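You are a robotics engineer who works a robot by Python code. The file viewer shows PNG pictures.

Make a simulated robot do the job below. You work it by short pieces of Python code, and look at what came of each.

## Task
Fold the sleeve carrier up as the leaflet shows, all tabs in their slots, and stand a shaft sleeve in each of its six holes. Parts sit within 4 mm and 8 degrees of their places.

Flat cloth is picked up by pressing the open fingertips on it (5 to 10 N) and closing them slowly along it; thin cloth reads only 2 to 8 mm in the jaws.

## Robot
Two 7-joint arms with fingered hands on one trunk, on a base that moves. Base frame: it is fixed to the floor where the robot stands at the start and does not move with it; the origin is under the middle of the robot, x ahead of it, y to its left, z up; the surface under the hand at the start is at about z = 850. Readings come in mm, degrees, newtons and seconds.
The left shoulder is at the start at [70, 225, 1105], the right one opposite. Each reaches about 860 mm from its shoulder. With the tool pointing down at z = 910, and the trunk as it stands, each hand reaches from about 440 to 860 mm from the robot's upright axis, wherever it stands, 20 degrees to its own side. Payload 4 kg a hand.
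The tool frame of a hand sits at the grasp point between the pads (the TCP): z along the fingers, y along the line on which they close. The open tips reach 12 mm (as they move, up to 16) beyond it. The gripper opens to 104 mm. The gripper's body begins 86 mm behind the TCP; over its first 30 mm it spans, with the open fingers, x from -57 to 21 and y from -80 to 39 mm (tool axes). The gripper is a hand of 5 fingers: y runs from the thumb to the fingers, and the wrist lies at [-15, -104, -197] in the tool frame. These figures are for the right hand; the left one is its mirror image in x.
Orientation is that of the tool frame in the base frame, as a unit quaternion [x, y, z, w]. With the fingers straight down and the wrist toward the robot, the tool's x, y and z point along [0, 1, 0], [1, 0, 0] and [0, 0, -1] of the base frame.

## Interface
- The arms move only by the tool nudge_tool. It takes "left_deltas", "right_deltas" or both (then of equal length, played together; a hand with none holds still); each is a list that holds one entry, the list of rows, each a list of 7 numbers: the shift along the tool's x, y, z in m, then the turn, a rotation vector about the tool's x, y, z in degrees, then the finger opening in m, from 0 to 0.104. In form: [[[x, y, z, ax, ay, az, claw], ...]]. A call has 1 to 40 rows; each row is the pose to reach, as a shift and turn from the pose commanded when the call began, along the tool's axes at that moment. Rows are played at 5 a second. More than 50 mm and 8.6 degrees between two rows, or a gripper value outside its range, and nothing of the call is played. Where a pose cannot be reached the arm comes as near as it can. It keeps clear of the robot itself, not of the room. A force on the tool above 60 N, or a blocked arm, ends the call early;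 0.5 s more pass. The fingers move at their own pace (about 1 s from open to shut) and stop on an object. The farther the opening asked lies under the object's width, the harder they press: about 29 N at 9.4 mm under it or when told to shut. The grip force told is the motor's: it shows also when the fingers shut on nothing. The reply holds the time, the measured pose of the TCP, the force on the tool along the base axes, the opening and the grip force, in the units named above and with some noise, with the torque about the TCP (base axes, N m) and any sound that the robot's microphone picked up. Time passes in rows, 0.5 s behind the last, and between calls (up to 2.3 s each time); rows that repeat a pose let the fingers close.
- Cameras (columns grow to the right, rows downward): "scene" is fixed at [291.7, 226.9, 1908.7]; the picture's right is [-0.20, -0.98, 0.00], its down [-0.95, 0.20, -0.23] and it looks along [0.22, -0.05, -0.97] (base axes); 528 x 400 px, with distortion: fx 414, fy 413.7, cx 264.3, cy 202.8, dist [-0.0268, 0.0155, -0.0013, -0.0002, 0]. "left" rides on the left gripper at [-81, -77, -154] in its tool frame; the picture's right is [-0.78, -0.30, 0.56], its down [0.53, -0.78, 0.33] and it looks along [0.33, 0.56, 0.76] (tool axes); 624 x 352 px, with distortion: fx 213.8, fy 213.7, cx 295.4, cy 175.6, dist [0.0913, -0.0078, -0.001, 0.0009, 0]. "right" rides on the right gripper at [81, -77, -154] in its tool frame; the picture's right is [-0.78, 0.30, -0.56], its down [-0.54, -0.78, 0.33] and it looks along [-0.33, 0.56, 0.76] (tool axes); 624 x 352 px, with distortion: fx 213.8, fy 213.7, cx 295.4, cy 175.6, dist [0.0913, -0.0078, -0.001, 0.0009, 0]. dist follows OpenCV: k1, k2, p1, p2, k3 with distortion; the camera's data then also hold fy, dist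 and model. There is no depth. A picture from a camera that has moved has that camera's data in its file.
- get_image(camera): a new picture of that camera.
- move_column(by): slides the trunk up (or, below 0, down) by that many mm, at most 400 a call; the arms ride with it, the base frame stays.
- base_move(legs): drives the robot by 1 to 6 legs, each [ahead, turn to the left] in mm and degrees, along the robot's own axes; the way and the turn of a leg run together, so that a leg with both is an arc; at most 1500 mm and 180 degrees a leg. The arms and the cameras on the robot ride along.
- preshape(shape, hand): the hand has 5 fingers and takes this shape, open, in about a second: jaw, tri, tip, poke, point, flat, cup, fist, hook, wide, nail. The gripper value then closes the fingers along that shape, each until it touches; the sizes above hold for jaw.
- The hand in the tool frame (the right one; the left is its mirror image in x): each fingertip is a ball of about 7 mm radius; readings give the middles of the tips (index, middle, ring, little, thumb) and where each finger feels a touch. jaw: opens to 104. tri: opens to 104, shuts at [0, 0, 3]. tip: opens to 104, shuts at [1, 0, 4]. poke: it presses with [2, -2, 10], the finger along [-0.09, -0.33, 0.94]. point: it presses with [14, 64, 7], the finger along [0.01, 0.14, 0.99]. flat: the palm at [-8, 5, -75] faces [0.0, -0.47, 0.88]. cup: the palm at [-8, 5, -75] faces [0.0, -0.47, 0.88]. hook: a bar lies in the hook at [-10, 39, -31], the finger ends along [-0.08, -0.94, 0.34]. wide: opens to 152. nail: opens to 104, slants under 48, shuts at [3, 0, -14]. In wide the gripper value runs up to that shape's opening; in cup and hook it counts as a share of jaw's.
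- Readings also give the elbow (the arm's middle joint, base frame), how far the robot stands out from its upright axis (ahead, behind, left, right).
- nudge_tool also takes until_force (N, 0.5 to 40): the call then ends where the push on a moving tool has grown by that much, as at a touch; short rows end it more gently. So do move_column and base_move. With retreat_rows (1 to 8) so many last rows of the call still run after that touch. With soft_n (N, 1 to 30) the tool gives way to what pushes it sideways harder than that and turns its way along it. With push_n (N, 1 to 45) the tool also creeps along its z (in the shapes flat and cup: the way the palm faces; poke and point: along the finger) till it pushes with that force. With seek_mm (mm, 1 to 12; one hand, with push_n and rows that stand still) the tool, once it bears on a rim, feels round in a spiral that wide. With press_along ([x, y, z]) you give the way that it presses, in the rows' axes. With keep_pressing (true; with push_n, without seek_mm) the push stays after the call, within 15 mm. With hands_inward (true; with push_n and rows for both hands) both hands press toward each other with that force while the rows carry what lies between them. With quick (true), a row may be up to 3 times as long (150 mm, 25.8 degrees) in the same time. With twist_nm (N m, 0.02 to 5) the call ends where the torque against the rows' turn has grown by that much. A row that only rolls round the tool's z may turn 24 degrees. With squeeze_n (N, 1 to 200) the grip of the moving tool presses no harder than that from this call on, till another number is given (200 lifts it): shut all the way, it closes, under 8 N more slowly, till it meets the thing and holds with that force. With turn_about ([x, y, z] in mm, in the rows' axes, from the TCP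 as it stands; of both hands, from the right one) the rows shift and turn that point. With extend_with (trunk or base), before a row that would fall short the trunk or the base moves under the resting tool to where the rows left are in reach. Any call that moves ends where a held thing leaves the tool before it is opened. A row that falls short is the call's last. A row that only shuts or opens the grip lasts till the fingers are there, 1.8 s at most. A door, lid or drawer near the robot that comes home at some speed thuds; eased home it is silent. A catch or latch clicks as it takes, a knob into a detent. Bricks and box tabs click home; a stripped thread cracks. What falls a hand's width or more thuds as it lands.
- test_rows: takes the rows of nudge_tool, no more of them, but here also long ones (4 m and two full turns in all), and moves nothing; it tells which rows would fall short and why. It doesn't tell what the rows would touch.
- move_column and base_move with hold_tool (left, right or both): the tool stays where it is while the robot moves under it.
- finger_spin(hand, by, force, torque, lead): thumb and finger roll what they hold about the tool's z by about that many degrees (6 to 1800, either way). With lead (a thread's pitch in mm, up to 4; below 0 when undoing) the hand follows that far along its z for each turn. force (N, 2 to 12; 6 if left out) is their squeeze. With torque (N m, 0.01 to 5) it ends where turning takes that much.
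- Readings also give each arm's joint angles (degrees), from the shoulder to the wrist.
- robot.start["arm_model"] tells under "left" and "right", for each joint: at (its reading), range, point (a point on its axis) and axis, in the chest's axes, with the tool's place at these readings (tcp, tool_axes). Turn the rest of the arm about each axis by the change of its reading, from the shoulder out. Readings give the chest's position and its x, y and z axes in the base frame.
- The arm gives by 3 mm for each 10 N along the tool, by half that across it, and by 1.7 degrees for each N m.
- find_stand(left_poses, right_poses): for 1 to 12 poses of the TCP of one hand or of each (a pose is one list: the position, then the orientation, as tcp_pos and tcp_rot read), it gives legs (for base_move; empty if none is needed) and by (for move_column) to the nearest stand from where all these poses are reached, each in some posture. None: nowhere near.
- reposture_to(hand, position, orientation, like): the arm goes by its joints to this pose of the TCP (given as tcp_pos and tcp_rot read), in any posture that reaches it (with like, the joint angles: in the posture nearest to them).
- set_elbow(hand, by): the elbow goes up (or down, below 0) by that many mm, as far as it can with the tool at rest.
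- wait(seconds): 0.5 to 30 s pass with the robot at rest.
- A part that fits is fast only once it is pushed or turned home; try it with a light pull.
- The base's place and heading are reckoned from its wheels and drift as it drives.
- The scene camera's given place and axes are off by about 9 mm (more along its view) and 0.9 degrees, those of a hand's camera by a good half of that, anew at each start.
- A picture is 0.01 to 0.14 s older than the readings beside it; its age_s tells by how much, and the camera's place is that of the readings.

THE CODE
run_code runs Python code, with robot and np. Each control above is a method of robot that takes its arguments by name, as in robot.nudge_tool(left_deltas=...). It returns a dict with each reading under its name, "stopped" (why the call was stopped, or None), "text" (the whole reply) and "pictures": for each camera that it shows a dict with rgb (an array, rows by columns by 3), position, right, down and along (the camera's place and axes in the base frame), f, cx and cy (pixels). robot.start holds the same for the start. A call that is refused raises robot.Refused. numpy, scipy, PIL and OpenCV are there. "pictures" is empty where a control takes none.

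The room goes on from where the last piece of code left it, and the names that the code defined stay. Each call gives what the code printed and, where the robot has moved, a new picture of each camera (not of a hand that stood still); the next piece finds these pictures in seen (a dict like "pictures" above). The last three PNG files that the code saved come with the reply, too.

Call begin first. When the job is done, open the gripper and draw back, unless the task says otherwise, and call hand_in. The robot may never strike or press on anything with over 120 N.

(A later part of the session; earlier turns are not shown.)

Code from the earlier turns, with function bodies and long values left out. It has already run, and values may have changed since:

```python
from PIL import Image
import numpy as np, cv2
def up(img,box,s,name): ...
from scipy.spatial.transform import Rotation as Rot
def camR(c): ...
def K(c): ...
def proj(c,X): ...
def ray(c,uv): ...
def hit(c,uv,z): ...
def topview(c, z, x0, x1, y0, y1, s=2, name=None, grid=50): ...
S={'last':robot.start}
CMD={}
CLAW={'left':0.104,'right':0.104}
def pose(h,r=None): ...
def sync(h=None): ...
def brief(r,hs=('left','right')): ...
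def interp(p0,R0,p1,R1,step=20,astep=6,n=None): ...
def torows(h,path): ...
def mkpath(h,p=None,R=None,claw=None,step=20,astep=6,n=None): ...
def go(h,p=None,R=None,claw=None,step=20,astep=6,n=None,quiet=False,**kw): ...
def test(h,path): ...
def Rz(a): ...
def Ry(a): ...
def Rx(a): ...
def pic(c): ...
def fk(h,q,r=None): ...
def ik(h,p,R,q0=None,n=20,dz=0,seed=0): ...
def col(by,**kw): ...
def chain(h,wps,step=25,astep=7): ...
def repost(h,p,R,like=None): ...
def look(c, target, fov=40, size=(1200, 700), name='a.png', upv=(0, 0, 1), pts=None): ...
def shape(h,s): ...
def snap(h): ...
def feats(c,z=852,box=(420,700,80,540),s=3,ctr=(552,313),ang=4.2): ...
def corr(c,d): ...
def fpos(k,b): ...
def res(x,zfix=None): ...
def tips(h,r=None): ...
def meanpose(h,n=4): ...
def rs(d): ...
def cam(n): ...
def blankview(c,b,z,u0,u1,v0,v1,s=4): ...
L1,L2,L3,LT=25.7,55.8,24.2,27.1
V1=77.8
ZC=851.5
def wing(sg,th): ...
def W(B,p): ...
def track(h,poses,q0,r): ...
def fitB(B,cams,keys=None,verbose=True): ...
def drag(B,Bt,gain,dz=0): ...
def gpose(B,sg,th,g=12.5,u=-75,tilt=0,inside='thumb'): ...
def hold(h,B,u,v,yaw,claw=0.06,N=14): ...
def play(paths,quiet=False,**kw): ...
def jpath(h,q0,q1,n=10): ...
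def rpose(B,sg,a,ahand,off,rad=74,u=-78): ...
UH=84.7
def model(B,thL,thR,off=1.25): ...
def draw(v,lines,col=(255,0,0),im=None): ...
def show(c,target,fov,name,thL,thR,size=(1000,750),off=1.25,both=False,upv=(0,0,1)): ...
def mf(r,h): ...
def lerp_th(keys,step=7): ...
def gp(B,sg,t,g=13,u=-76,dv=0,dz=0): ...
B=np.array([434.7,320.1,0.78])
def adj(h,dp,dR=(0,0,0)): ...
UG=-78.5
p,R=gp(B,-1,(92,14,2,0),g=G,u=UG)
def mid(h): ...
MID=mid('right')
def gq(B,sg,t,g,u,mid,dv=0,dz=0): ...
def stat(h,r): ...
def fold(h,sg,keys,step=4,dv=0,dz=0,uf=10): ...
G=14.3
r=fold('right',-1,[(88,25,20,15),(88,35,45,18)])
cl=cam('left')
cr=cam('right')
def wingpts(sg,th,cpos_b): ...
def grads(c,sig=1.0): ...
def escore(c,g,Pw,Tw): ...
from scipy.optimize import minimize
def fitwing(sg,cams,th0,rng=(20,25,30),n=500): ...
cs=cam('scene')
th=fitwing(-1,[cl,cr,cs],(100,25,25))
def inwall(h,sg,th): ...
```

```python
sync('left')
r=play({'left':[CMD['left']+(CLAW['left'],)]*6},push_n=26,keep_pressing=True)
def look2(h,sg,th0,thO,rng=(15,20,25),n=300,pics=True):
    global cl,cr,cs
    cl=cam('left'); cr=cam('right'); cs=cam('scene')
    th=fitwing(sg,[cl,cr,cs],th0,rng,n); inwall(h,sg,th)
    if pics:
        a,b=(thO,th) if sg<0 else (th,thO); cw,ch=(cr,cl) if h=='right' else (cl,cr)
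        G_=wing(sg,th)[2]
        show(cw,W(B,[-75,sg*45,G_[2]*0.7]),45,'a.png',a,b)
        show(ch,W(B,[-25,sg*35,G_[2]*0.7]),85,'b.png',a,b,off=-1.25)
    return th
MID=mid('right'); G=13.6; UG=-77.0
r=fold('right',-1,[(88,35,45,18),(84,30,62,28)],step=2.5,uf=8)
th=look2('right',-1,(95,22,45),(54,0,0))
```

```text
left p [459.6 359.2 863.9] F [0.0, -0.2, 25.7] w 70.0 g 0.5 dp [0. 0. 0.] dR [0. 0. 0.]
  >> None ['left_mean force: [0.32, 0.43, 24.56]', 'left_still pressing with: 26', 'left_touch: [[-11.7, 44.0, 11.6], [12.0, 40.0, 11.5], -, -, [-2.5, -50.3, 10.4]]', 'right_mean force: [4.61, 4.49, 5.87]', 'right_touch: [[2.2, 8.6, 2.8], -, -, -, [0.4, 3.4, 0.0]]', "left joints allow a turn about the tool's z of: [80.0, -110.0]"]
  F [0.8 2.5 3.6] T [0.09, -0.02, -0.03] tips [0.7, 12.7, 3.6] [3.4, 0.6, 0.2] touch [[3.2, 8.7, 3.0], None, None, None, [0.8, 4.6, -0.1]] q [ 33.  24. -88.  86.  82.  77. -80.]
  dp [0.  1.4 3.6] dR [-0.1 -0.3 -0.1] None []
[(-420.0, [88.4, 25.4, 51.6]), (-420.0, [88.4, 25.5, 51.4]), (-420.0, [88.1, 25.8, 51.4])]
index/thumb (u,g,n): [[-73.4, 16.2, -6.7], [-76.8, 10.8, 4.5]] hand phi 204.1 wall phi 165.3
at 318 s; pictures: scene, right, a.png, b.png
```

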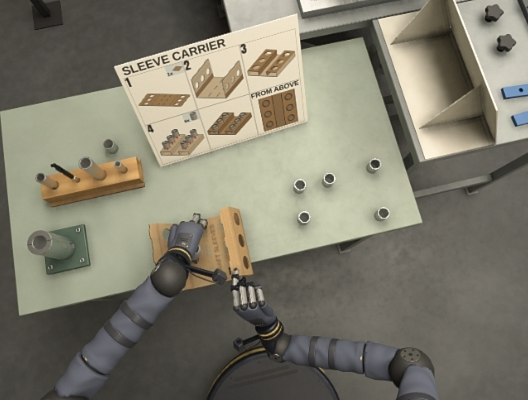

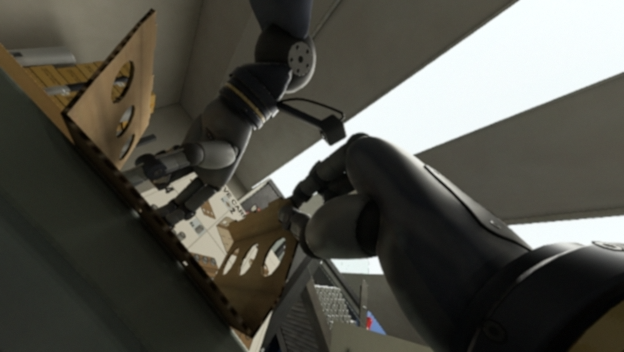

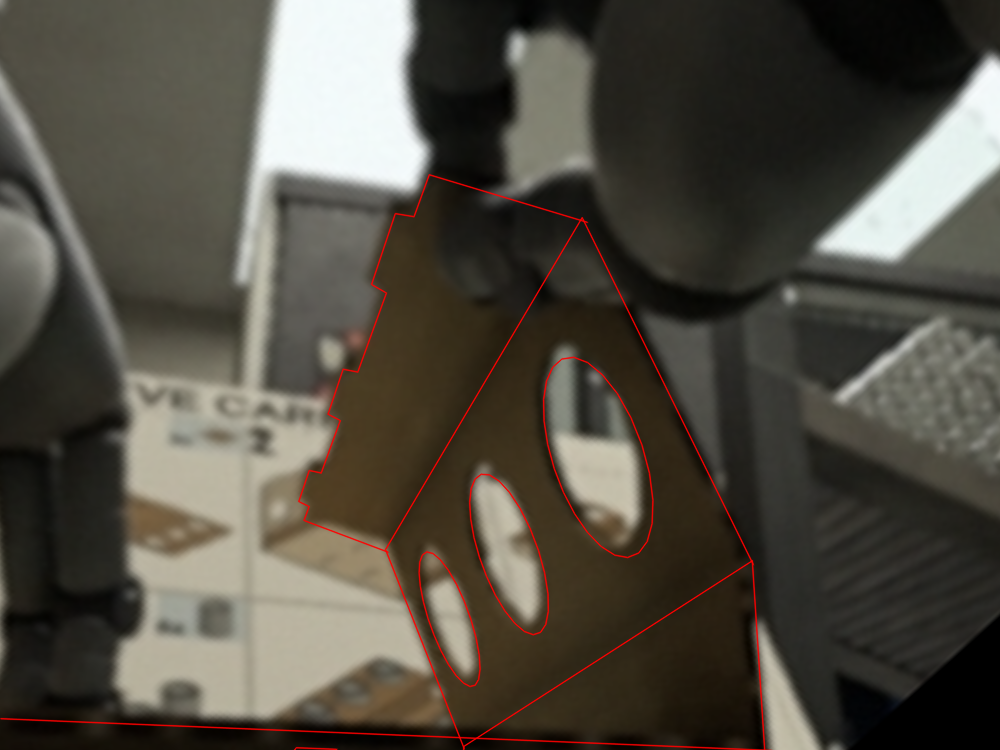

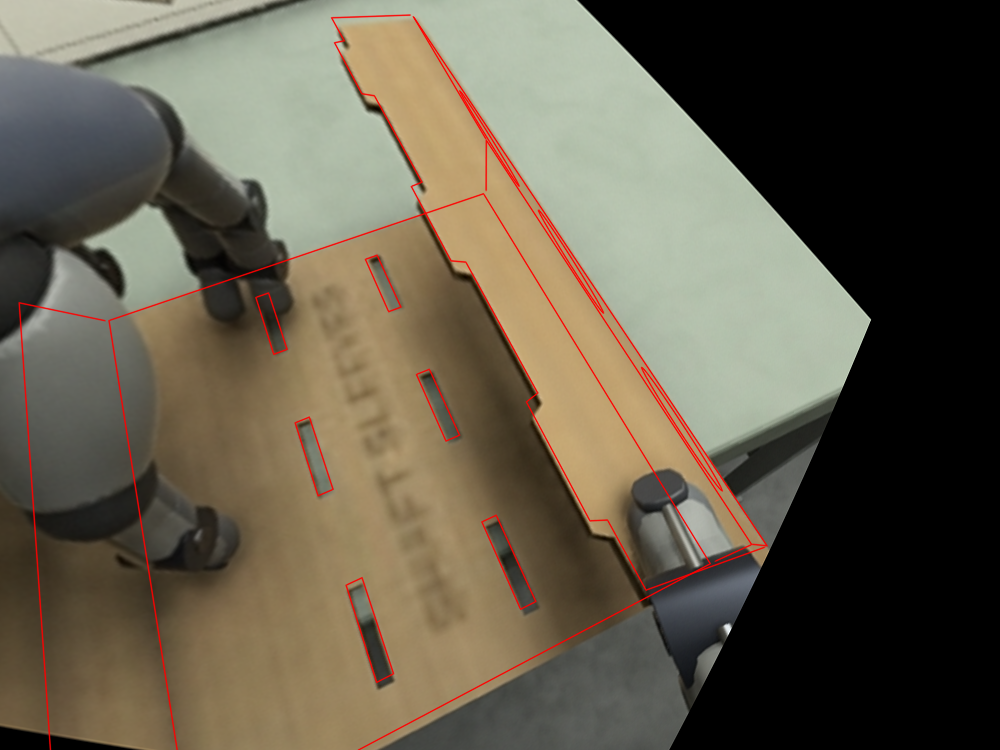

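```python
r=fold('right',-1,[(84,30,62,28),(81,31,92,28)],step=2.5,uf=8)
th=look2('right',-1,(85,27,82),(54,0,0))
```

```text
F [1.4 3.  0.2] T [0.25, -0.08, -0.11] tips [0.7, 12.7, 3.6] [1.9, -0.1, 0.1] touch [[2.2, 10.0, 3.8], None, None, None, [-0.8, -0.5, -3.0]] q [  36.   33.  -90.   96.   86.   61. -104.]
  dp [0.3 1.3 0.3] dR [ 0.3 -0.2 -0.2] None []
[(-353.0, [81.9, 29.9, 89.4]), (-353.0, [82.2, 29.3, 89.6]), (-353.0, [82.3, 29.3, 89.2])]
index/thumb (u,g,n): [[-73.0, 16.0, -5.9], [-76.5, 10.6, 5.7]] hand phi 231.7 wall phi 201.2
at 322 s; pictures: scene, right, a.png, b.png
```

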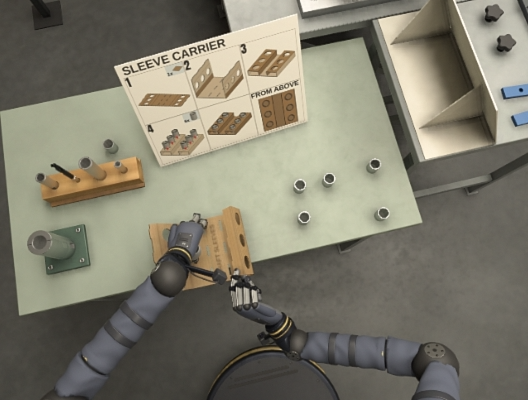

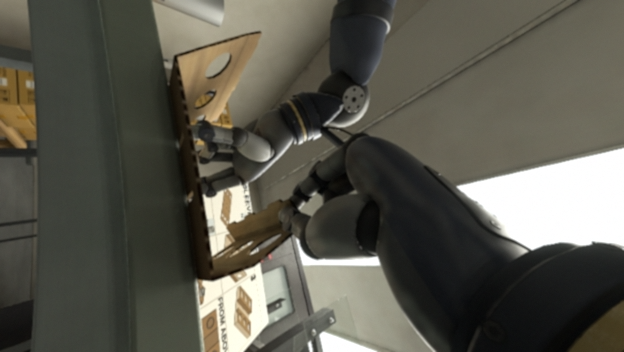

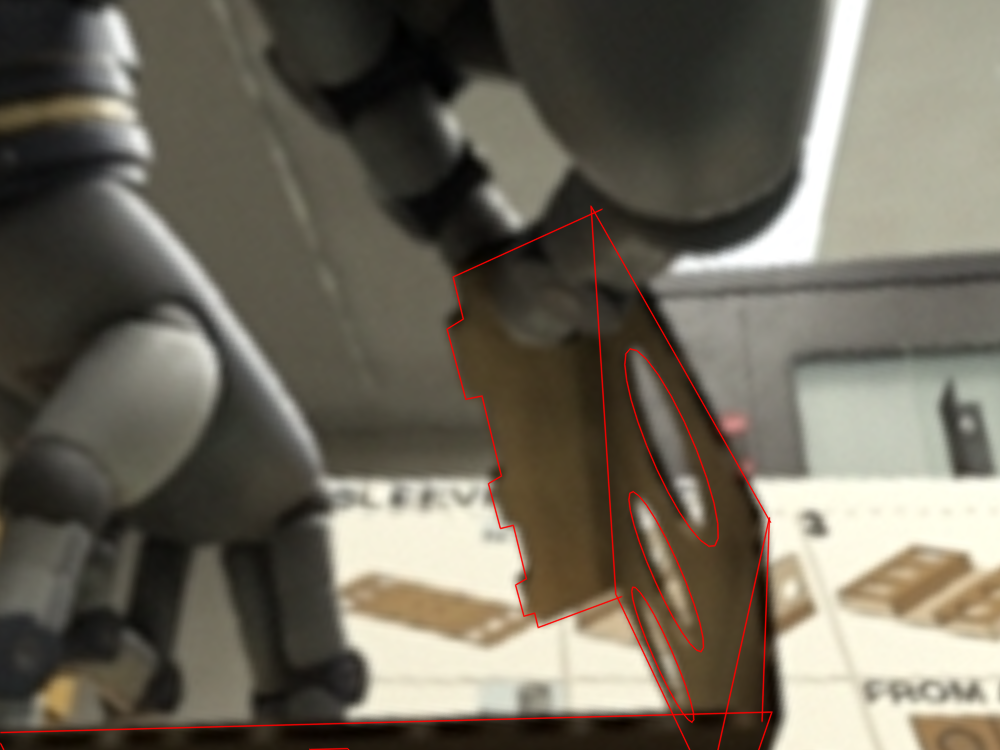

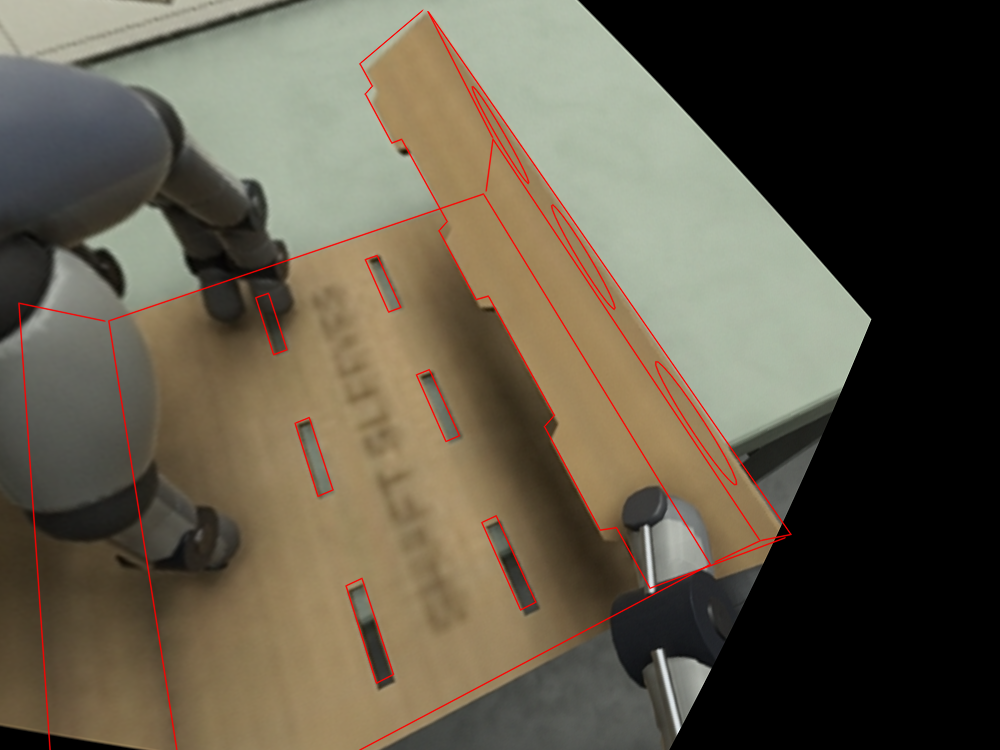

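```python
MID=mid('right'); G=13.3; UG=-76.7
keys=[(81,31,92,28),(90,60,91,27),(90,78,92,25)]
test('right',[gq(B,-1,t,G,UG,MID)+(0.0,) for t in lerp_th(keys+[(90,90,90,25)],4)])
r=fold('right',-1,keys[:2],step=2.5,uf=8)
th=look2('right',-1,(90,58,89),(54,0,0))
```

```text
every row is in reach
right fingertips at the last pose, as now bent (base frame): [[361.0, 303.0, 862.0], [299.0, 294.0, 877.0], [293.0, 298.0, 893.0], [288.0, 302.0, 904.0], [358.0, 292.0, 866.0]]
  F [2.  3.5 0.7] T [0.15, -0.12, -0.08] tips [0.7, 12.7, 3.6] [1.9, -0.1, 0.1] touch [[2.1, 8.9, 2.9], None, None, None, [-1.0, 1.9, -2.0]] q [  42.   34.  -93.  102.  112.   45. -151.]
  dp [-0.   3.1  1.8] dR [ 0.4 -0.2  0.1] None []
[(-410.0, [99.0, 51.6, 97.3]), (-410.0, [99.2, 51.3, 97.5]), (-410.0, [99.2, 51.3, 97.4])]
index/thumb (u,g,n): [[-73.1, 12.0, -7.7], [-76.6, 8.8, 4.7]] hand phi 267.7 wall phi 247.9
at 326 s; pictures: scene, right, a.png, b.png
```

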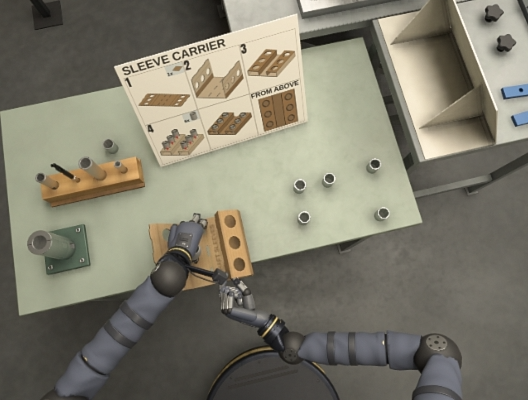

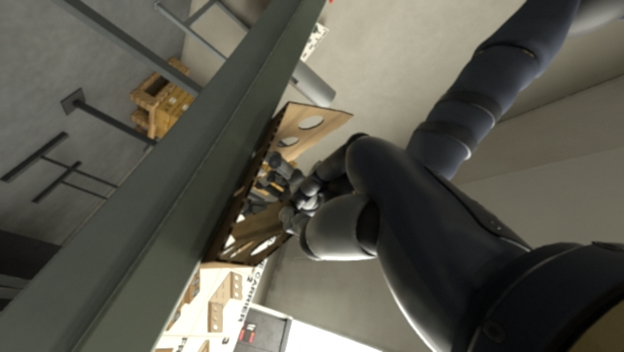

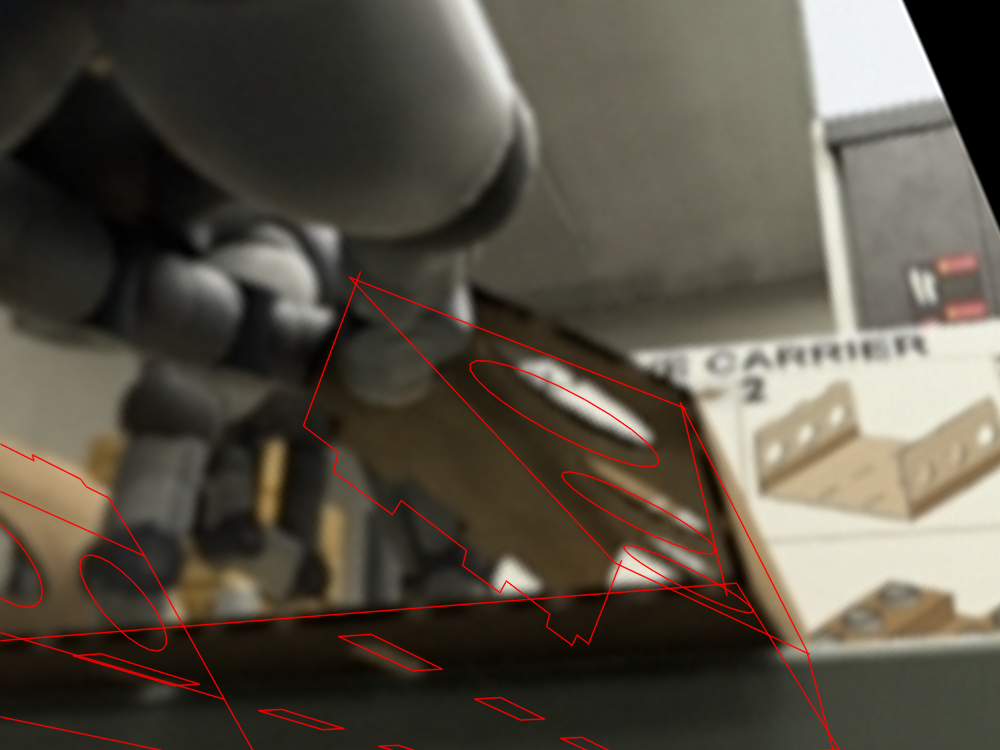

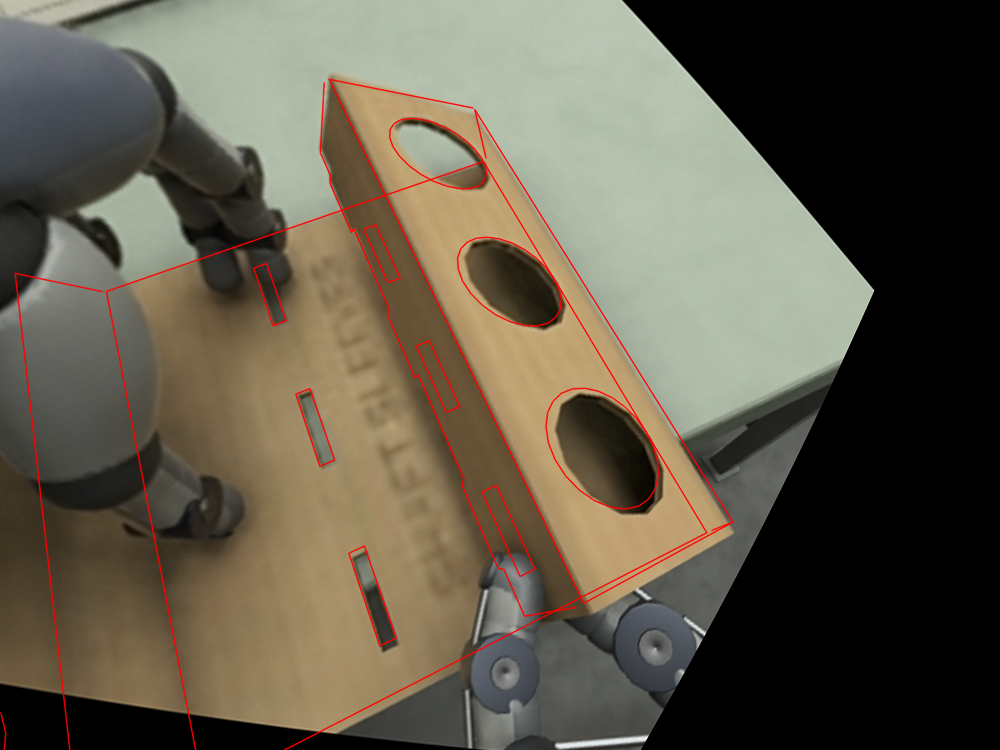

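```python
def basepts(cb):
    off=1.25*np.sign(cb[2]); Pn=[];Tn=[]
    if off>0:
        for sg in (1,-1):
            for u0 in (-57.86,0,57.86):
                for b in (-2.5,2.5):
                    for du in (-10,-3,3,10): Pn.append([u0+du,sg*22.26+b,off]);Tn.append([1,0,0])
                for a in (-14,14):
                    for dv in (-1,1): Pn.append([u0+a,sg*22.26+dv,off]);Tn.append([0,1,0])
    for v in np.linspace(-74,74,20):
        Pn.append([-UH,v,1.25]);Tn.append([0,1,0])
        if off>0: Pn.append([UH,v,off]);Tn.append([0,1,0])
    return np.array(Pn,float),np.array(Tn,float)
def fitall(sg,c,th0,rng=(8,10,12),n=400,fixB=False):
    # one camera: fit base shift (du,dv,dyaw) then wing
    g2=grads(c,1.6); g1=grads(c,0.8)
    def fr(d):
        Rm=Rz(B[2]+d[2]).as_matrix(); o=np.array([B[0],B[1],ZC])+Rz(B[2]).apply([d[0],d[1],0]); return Rm,o
    def sb(d,g):
        Rm,o=fr(d); Pb,Tb=basepts(Rm.T@(c['position']-o)); return -escore(c,g,Pb@Rm.T+o,Tb@Rm.T)+0.3*np.sum(np.square(d))
    d=np.zeros(3)
    if not fixB: d=minimize(sb,d,args=(g1,),method='Nelder-Mead',options=dict(xatol=.05,fatol=.02,initial_simplex=d+np.vstack([np.zeros(3),np.eye(3)*.7]))).x
    Rm,o=fr(d)
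    def sw(th,g):
        Pb,Tb=wingpts(sg,th,Rm.T@(c['position']-o)); return -escore(c,g,Pb@Rm.T+o,Tb@Rm.T)
    rs=np.random.RandomState(0); cand=np.array(th0)+rs.uniform(-1,1,(n,3))*rng; v=[sw(t,g1) for t in cand]; out=[]
    for i in np.argsort(v)[:10]:
        x=cand[i]; x=minimize(sw,x,args=(g1,),method='Nelder-Mead',options=dict(xatol=.2,fatol=.05,initial_simplex=x+np.vstack([np.zeros(3),np.eye(3)*2]))).x; out.append((sw(x,g1),x))
    out.sort(key=lambda a:a[0]); print(c['name'],'dB',d.round(2),[(round(float(a),0),b.round(1).tolist()) for a,b in out[:3]])
    return np.r_[o[:2],B[2]+d[2]],out[0][1]
Bl,th=fitall(-1,cl,(99,48,93))
_,thr=fitall(-1,cr,(99,48,93),fixB=True)
Bs=B.copy(); B=Bl
show(cl,W(B,[-25,-35,35]),85,'b.png',(54,0,0),th,off=-1.25); inwall('right',-1,th)
B=Bs
show(cr,W(B,[-75,-45,35]),45,'a.png',(54,0,0),thr); inwall('right',-1,thr)
```

```text
left dB [-2.05 -0.65  0.01] [(-167.0, [101.8, 44.8, 97.9]), (-167.0, [102.0, 44.3, 98.0]), (-167.0, [101.9, 44.5, 97.7])]
right dB [0. 0. 0.] [(-153.0, [88.7, 58.6, 75.6]), (-153.0, [88.6, 59.0, 76.9]), (-150.0, [92.9, 53.1, 79.0])]
index/thumb (u,g,n): [[-71.0, 15.8, -7.0], [-74.5, 11.9, 5.3]] hand phi 267.7 wall phi 244.5
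index/thumb (u,g,n): [[-73.1, 20.7, -4.0], [-76.6, 12.5, 6.0]] hand phi 267.7 wall phi 222.9
at 326 s; pictures: b.png, a.png
```

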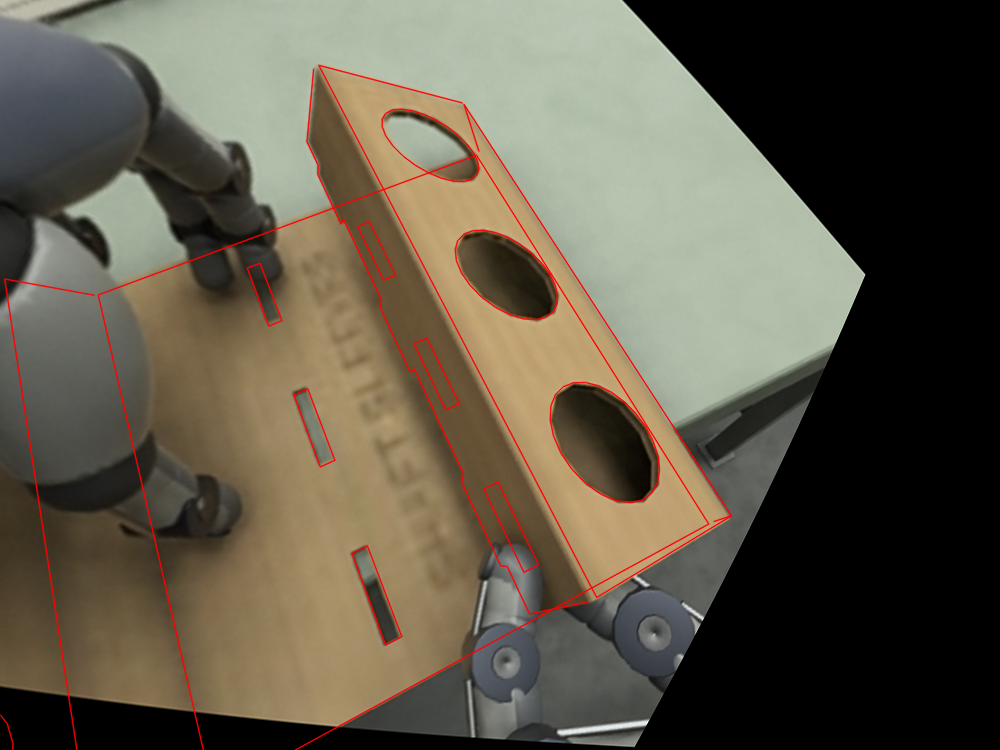

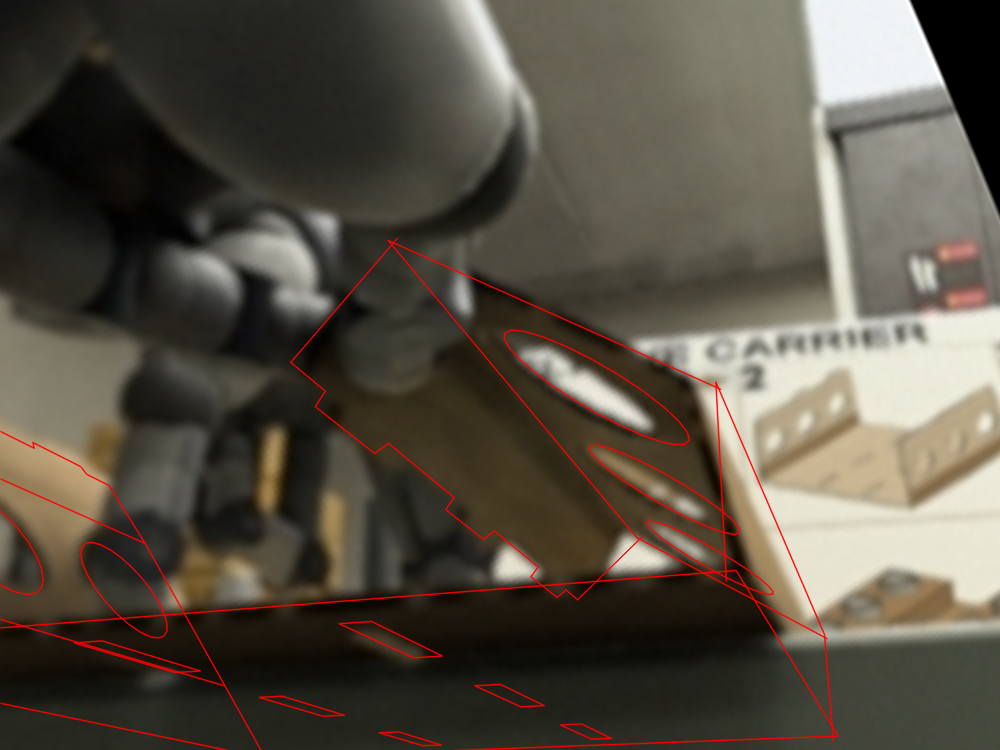

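```python
B=Bl.copy()
def look3(h,sg,th0,thO,rng=(8,10,10),n=300,fov=85):
    global B,cl,cr
    cl=cam('left'); cr=cam('right'); cw,ch=(cr,cl) if h=='right' else (cl,cr)
    B,th=fitall(sg,ch,th0,rng,n); inwall(h,sg,th)
    P1,P2,P3,d,n_=wing(sg,th); print('tab tip v,w',(P3+LT*d)[1:].round(1),'B',B.round(2))
    a,b=(thO,th) if sg<0 else (th,thO)
    v=show(ch,W(B,[-25,sg*35,P3[2]*0.6]),fov,'b.png',a,b,off=-1.25)
    Image.fromarray(v['rgb']).save('c.png')
    look(cw,W(B,[-75,sg*35,P3[2]*0.5]),35,(1000,750),'a.png')
    return th
G=13.8; UG=-74.7
def goto_th(h,sg,t,dv=0,dz=0,step=1.5,astep=2,uf=8):
    p,R=gq(B,sg,t,G,UG,MID,dv,dz)
    path=mkpath(h,p,R,0.0,step,astep)
    r=play({h:path+[path[-1]]*3},quiet=True,until_force=uf); stat(h,r)
    print('  dp',(pose(h)[0]-CMD[h][0]).round(1),'dR',np.degrees((pose(h)[1]*CMD[h][1].inv()).as_rotvec()).round(1),r['stopped'],[l for l in r['text'].split('\n') if any(w in l for w in ('sound','click','heard'))])
    return r
r=goto_th('right',-1,(92,75,97,22),dv=-2.5,dz=-1)
th=look3('right',-1,(93,73,97),(54,0,0))
```

```text
F [ 1.5  3.4 -0.2] T [0.16, -0.09, 0.0] tips [0.7, 12.7, 3.6] [1.5, -0.6, -0.6] touch [[2.3, 8.4, 3.5], None, None, None, [-0.4, 0.8, -1.8]] q [  53.   32. -105.  104.  131.   49. -172.]
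  dp [-0.2  1.7  0.5] dR [ 0.3 -0.1 -0. ] None []
left dB [-0.1  -0.09 -0.08] [(-215.0, [93.2, 73.1, 109.5]), (-215.0, [93.0, 73.6, 109.3]), (-203.0, [93.2, 73.3, 100.1])]
index/thumb (u,g,n): [[-71.1, 15.2, -8.2], [-75.3, 13.7, 5.1]] hand phi 285.7 wall phi 275.8
tab tip v,w [-24.9  11.9] B [432.56 319.33   0.71]
at 329 s; pictures: scene, right, b.png, c.png, a.png
```

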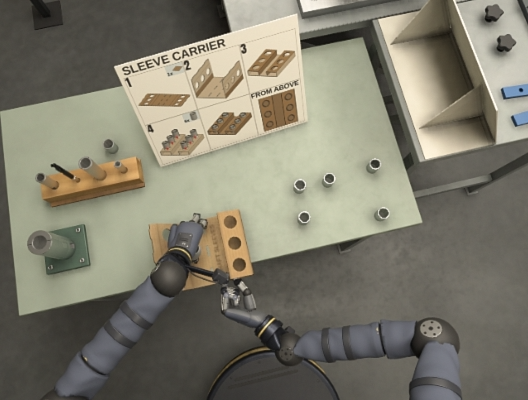

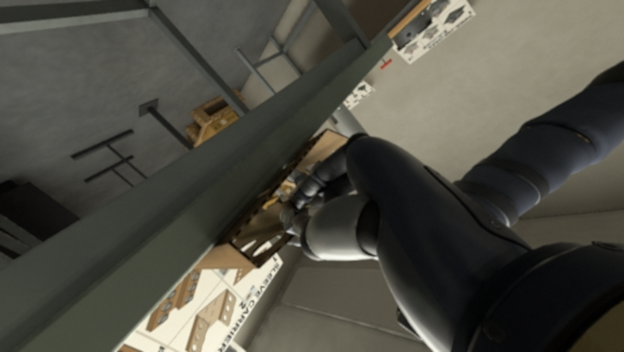

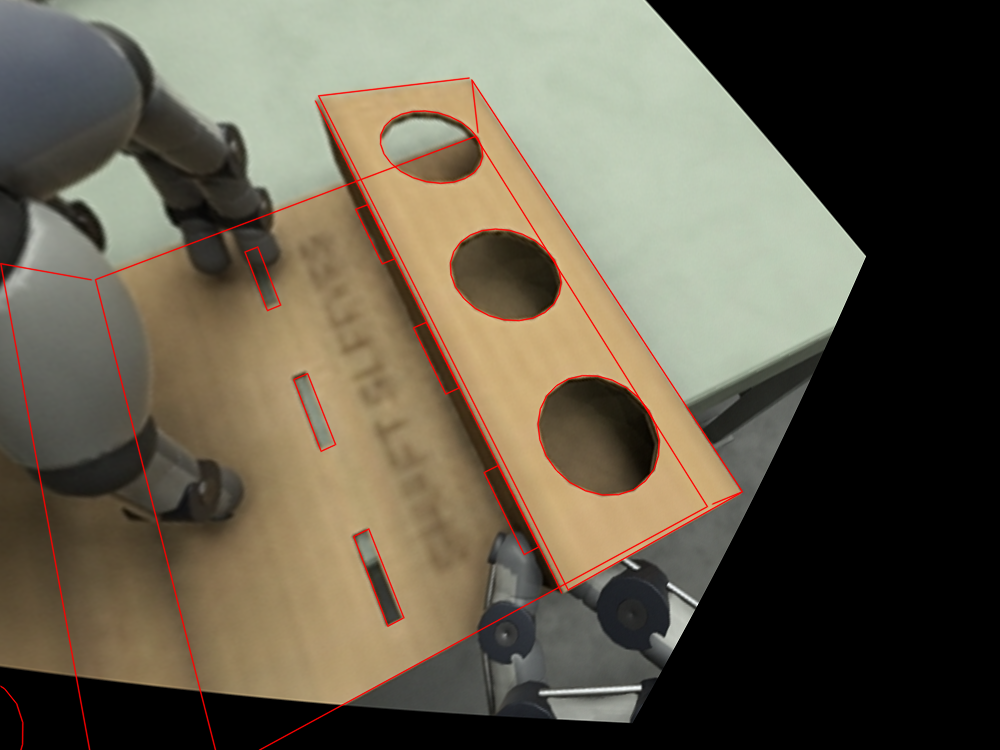

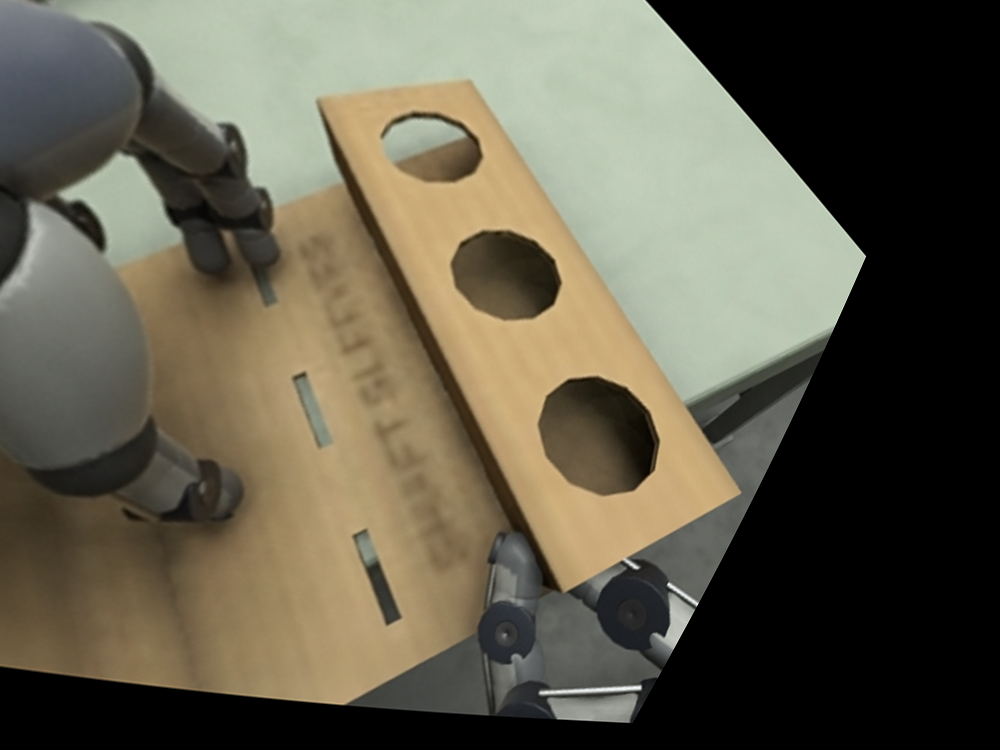

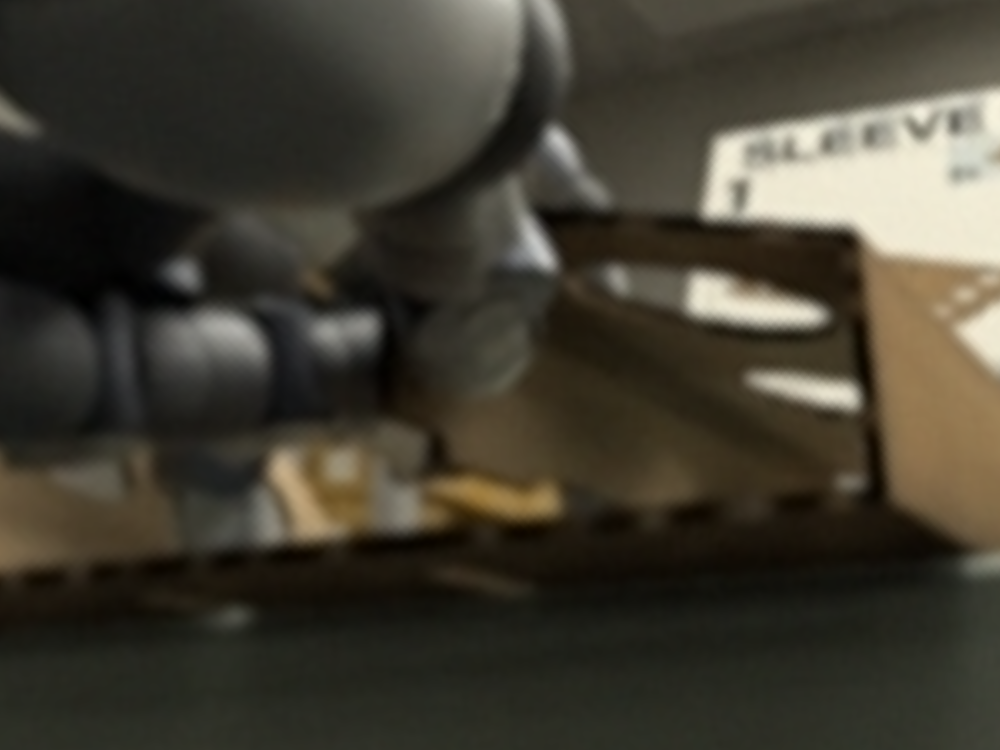

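```python
def nud(h,d,rot=0,step=1.0,uf=8,claw=None,hold=3):
    p=CMD[h][0]+Rz(B[2]).apply(d); R=Rot.from_rotvec(Rz(B[2]).apply([np.radians(rot),0,0]))*CMD[h][1]
    path=mkpath(h,p,R,claw,step,2)
    r=play({h:path+[path[-1]]*hold},quiet=True,until_force=uf); stat(h,r)
    print('  dp',(pose(h)[0]-CMD[h][0]).round(1),r['stopped'],[l for l in r['text'].split('\n') if any(w in l for w in ('sound','click','heard'))], 'mid(b)',Rz(-B[2]).apply((tips(h)[0]+tips(h)[4])/2-[B[0],B[1],ZC]).round(1))
    return r
r=nud('right',[0,-0.5,-8])
th=look3('right',-1,(91,84,94),(54,0,0),rng=(4,5,5))
```

```text
F [ 0.7  1.9 -0.1] T [0.1, -0.06, 0.06] tips [0.7, 12.7, 3.6] [-1.4, -0.5, 0.1] touch [[0.5, 8.0, 2.8], None, None, None, [-2.4, 4.4, -1.5]] q [  58.   30. -114.  103.  132.   54. -166.]
  dp [-1.4  0.6  0.9] None [] mid(b) [-74.1 -23.2  18.1]
left dB [-0.48 -0.56 -0.63] [(-187.0, [97.4, 74.4, 102.4]), (-187.0, [97.5, 74.3, 102.5]), (-187.0, [97.5, 74.2, 102.6])]
index/thumb (u,g,n): [[-71.7, 18.0, -3.2], [-75.0, 13.3, 9.4]] hand phi 285.8 wall phi 274.2
tab tip v,w [-21.2   6.4] B [432.09 318.77   0.08]
at 332 s; pictures: scene, right, b.png, c.png, a.png
```

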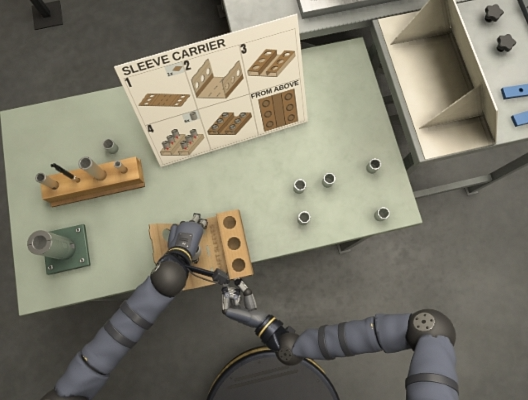

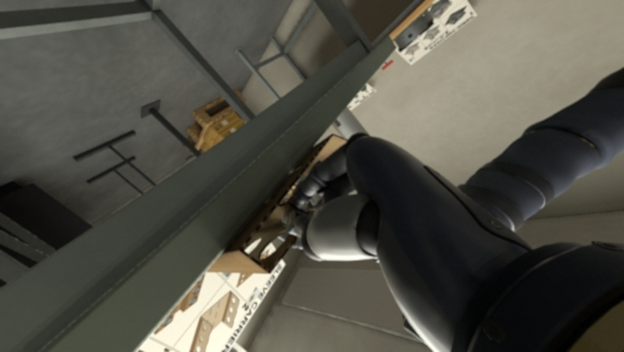

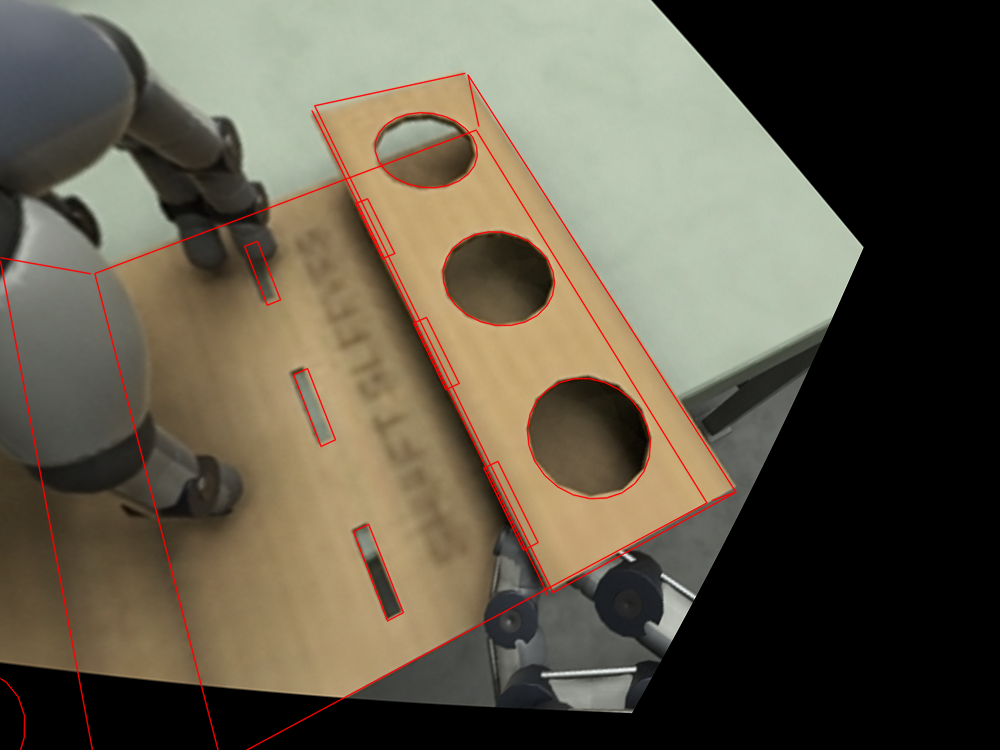

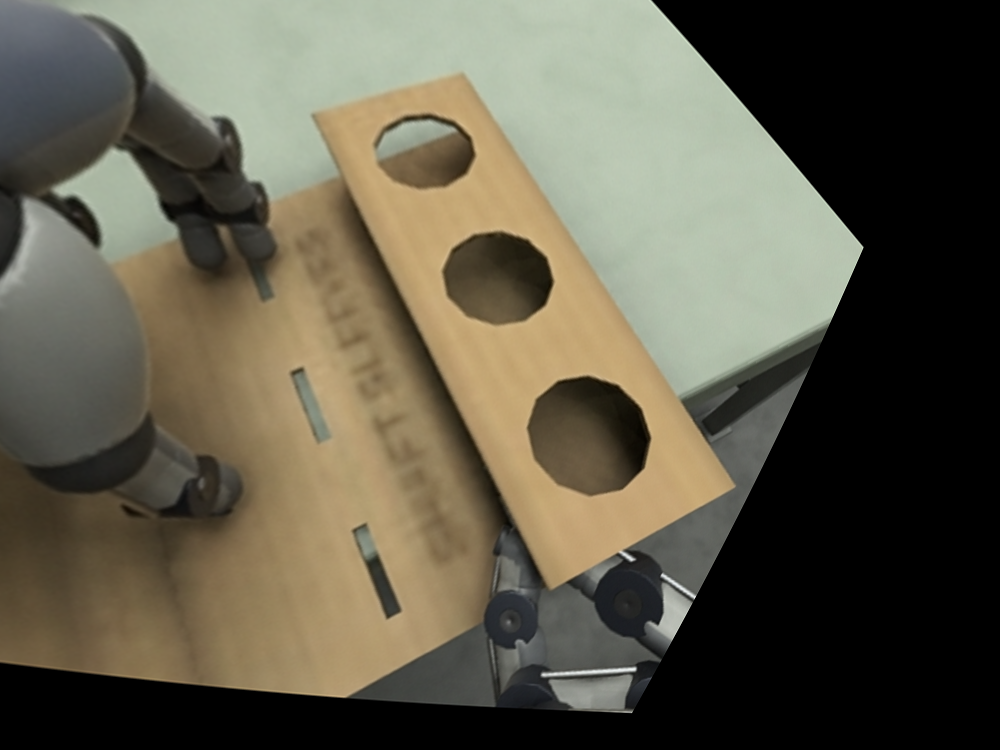

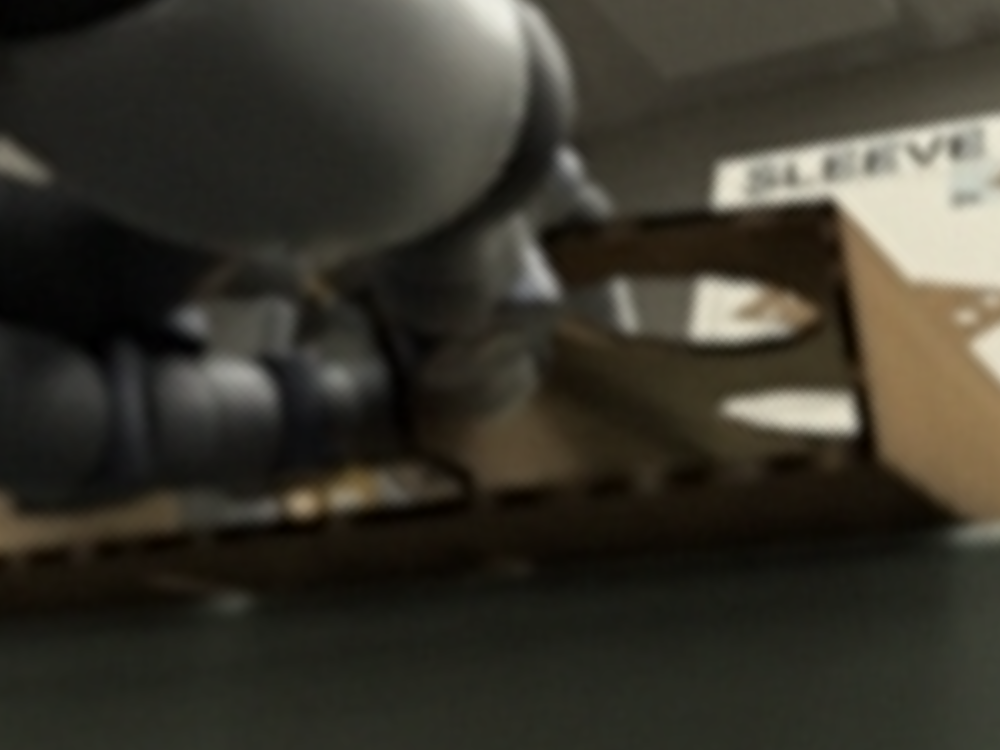

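```python
B=np.array([432.56,319.33,0.71])
def endview(c,u=-84.7,v0=-95,v1=25,w0=-20,w1=50,s=10,name='a.png',th=None,sg=-1,gain=0.55):
    vs=v1-(np.arange(int((v1-v0)*s))+.5)/s; ws=w1-(np.arange(int((w1-w0)*s))+.5)/s
    Wm,V=np.meshgrid(ws,vs,indexing='ij')
    Xw=np.stack([0*V+u,V,Wm],-1)@Rz(B[2]).as_matrix().T+[B[0],B[1],ZC]
    uv=np.nan_to_num(proj(c,Xw),nan=-100).astype(np.float32)
    im=cv2.remap(c['rgb'],uv[...,0],uv[...,1],cv2.INTER_CUBIC); im=(255*(im/255.)**gain).astype(np.uint8)
    px=lambda v,w:(int((v1-v)*s),int((w1-w)*s))
    for v in range(int(np.ceil(v0/10)*10),int(v1)+1,10):
        cv2.putText(im,str(v),(px(v,0)[0]-12,14),0,0.45,(255,0,0),1)
        for w in range(int(np.ceil(w0/10)*10),int(w1)+1,10): cv2.drawMarker(im,px(v,w),(255,0,0),cv2.MARKER_CROSS,7,1)
    for w in range(int(np.ceil(w0/10)*10),int(w1)+1,10): cv2.putText(im,str(w),(2,px(0,w)[1]),0,0.45,(255,0,0),1)
    if name: Image.fromarray(im).save(name)
    return im
def avgcam(n,k=4):
    cs_=[cam(n) for i in range(k)]; c=dict(cs_[0]); c['rgb']=np.mean([x['rgb'] for x in cs_],0).astype(np.uint8); return c
cr=avgcam('right')
im=endview(cr,u=-83.5); print(Rz(-B[2]).apply(cr['position']-[B[0],B[1],ZC]))
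_,th=fitall(-1,cl,(96,76,100),(4,5,5),fixB=True); inwall('right',-1,th)
```

```text
[-226.4063253  -118.74633613  -35.06969242]
left dB [0. 0. 0.] [(-212.0, [95.6, 78.9, 100.0]), (-212.0, [95.6, 78.9, 99.8]), (-212.0, [95.6, 78.9, 99.9])]
index/thumb (u,g,n): [[-72.3, 15.4, -3.8], [-75.8, 10.8, 8.7]] hand phi 285.8 wall phi 274.5
at 332 s; pictures: a.png
```

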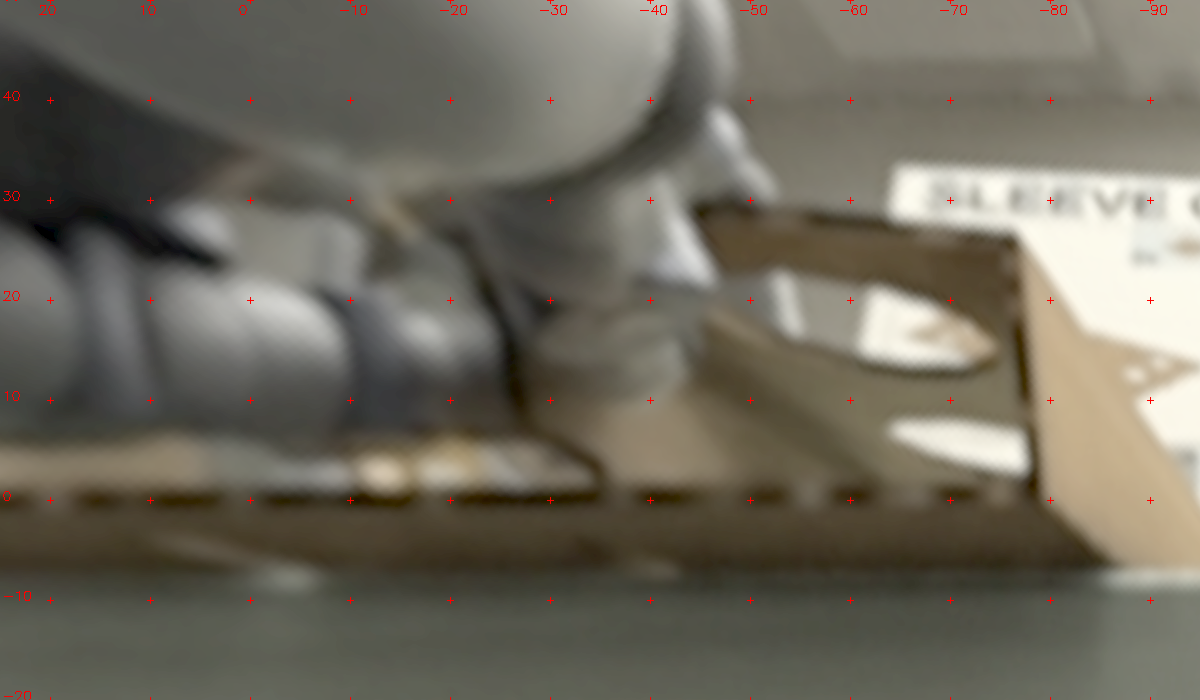

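```python
def rotabout(h,ang,m):
    # turn about the blank's u axis through the pinch middle
    p,R=CMD[h]; c=p+R.apply([m[0],m[1],0]); Q=Rot.from_rotvec(Rz(B[2]).apply([np.radians(ang),0,0])); return c+Q.apply(p-c)-p
d=Rz(-B[2]).apply(rotabout('right',11,mid('right')))
r=nud('right',d+[0.5,1.3,0],rot=11)
cr=avgcam('right'); cl=cam('left')
im=endview(cr,u=-83.5)
_,th=fitall(-1,cl,(92,82,97),(4,5,5),fixB=True); inwall('right',-1,th)
v=look(cl,W(B,[-25,-30,15]),70,(1000,750),'b.png')
```

```text
F [0.6 0.6 0.5] T [0.02, -0.01, 0.06] tips [1.5, 11.5, 2.0] [-2.0, 0.4, 0.2] touch [[1.3, 7.2, 1.5], None, None, None, [-0.6, 3.9, -0.6]] q [  54.   30. -111.  100.  120.   53. -151.]
  dp [-0.9 -0.1  0.2] None [] mid(b) [-73.8 -22.8  17.2]
left dB [0. 0. 0.] [(-211.0, [97.2, 78.1, 98.7]), (-211.0, [97.2, 78.0, 98.7]), (-211.0, [97.2, 78.0, 98.7])]
index/thumb (u,g,n): [[-73.0, 14.9, -2.6], [-74.7, 11.2, 8.4]] hand phi 275.0 wall phi 274.0
at 334 s; pictures: scene, right, a.png, b.png
```

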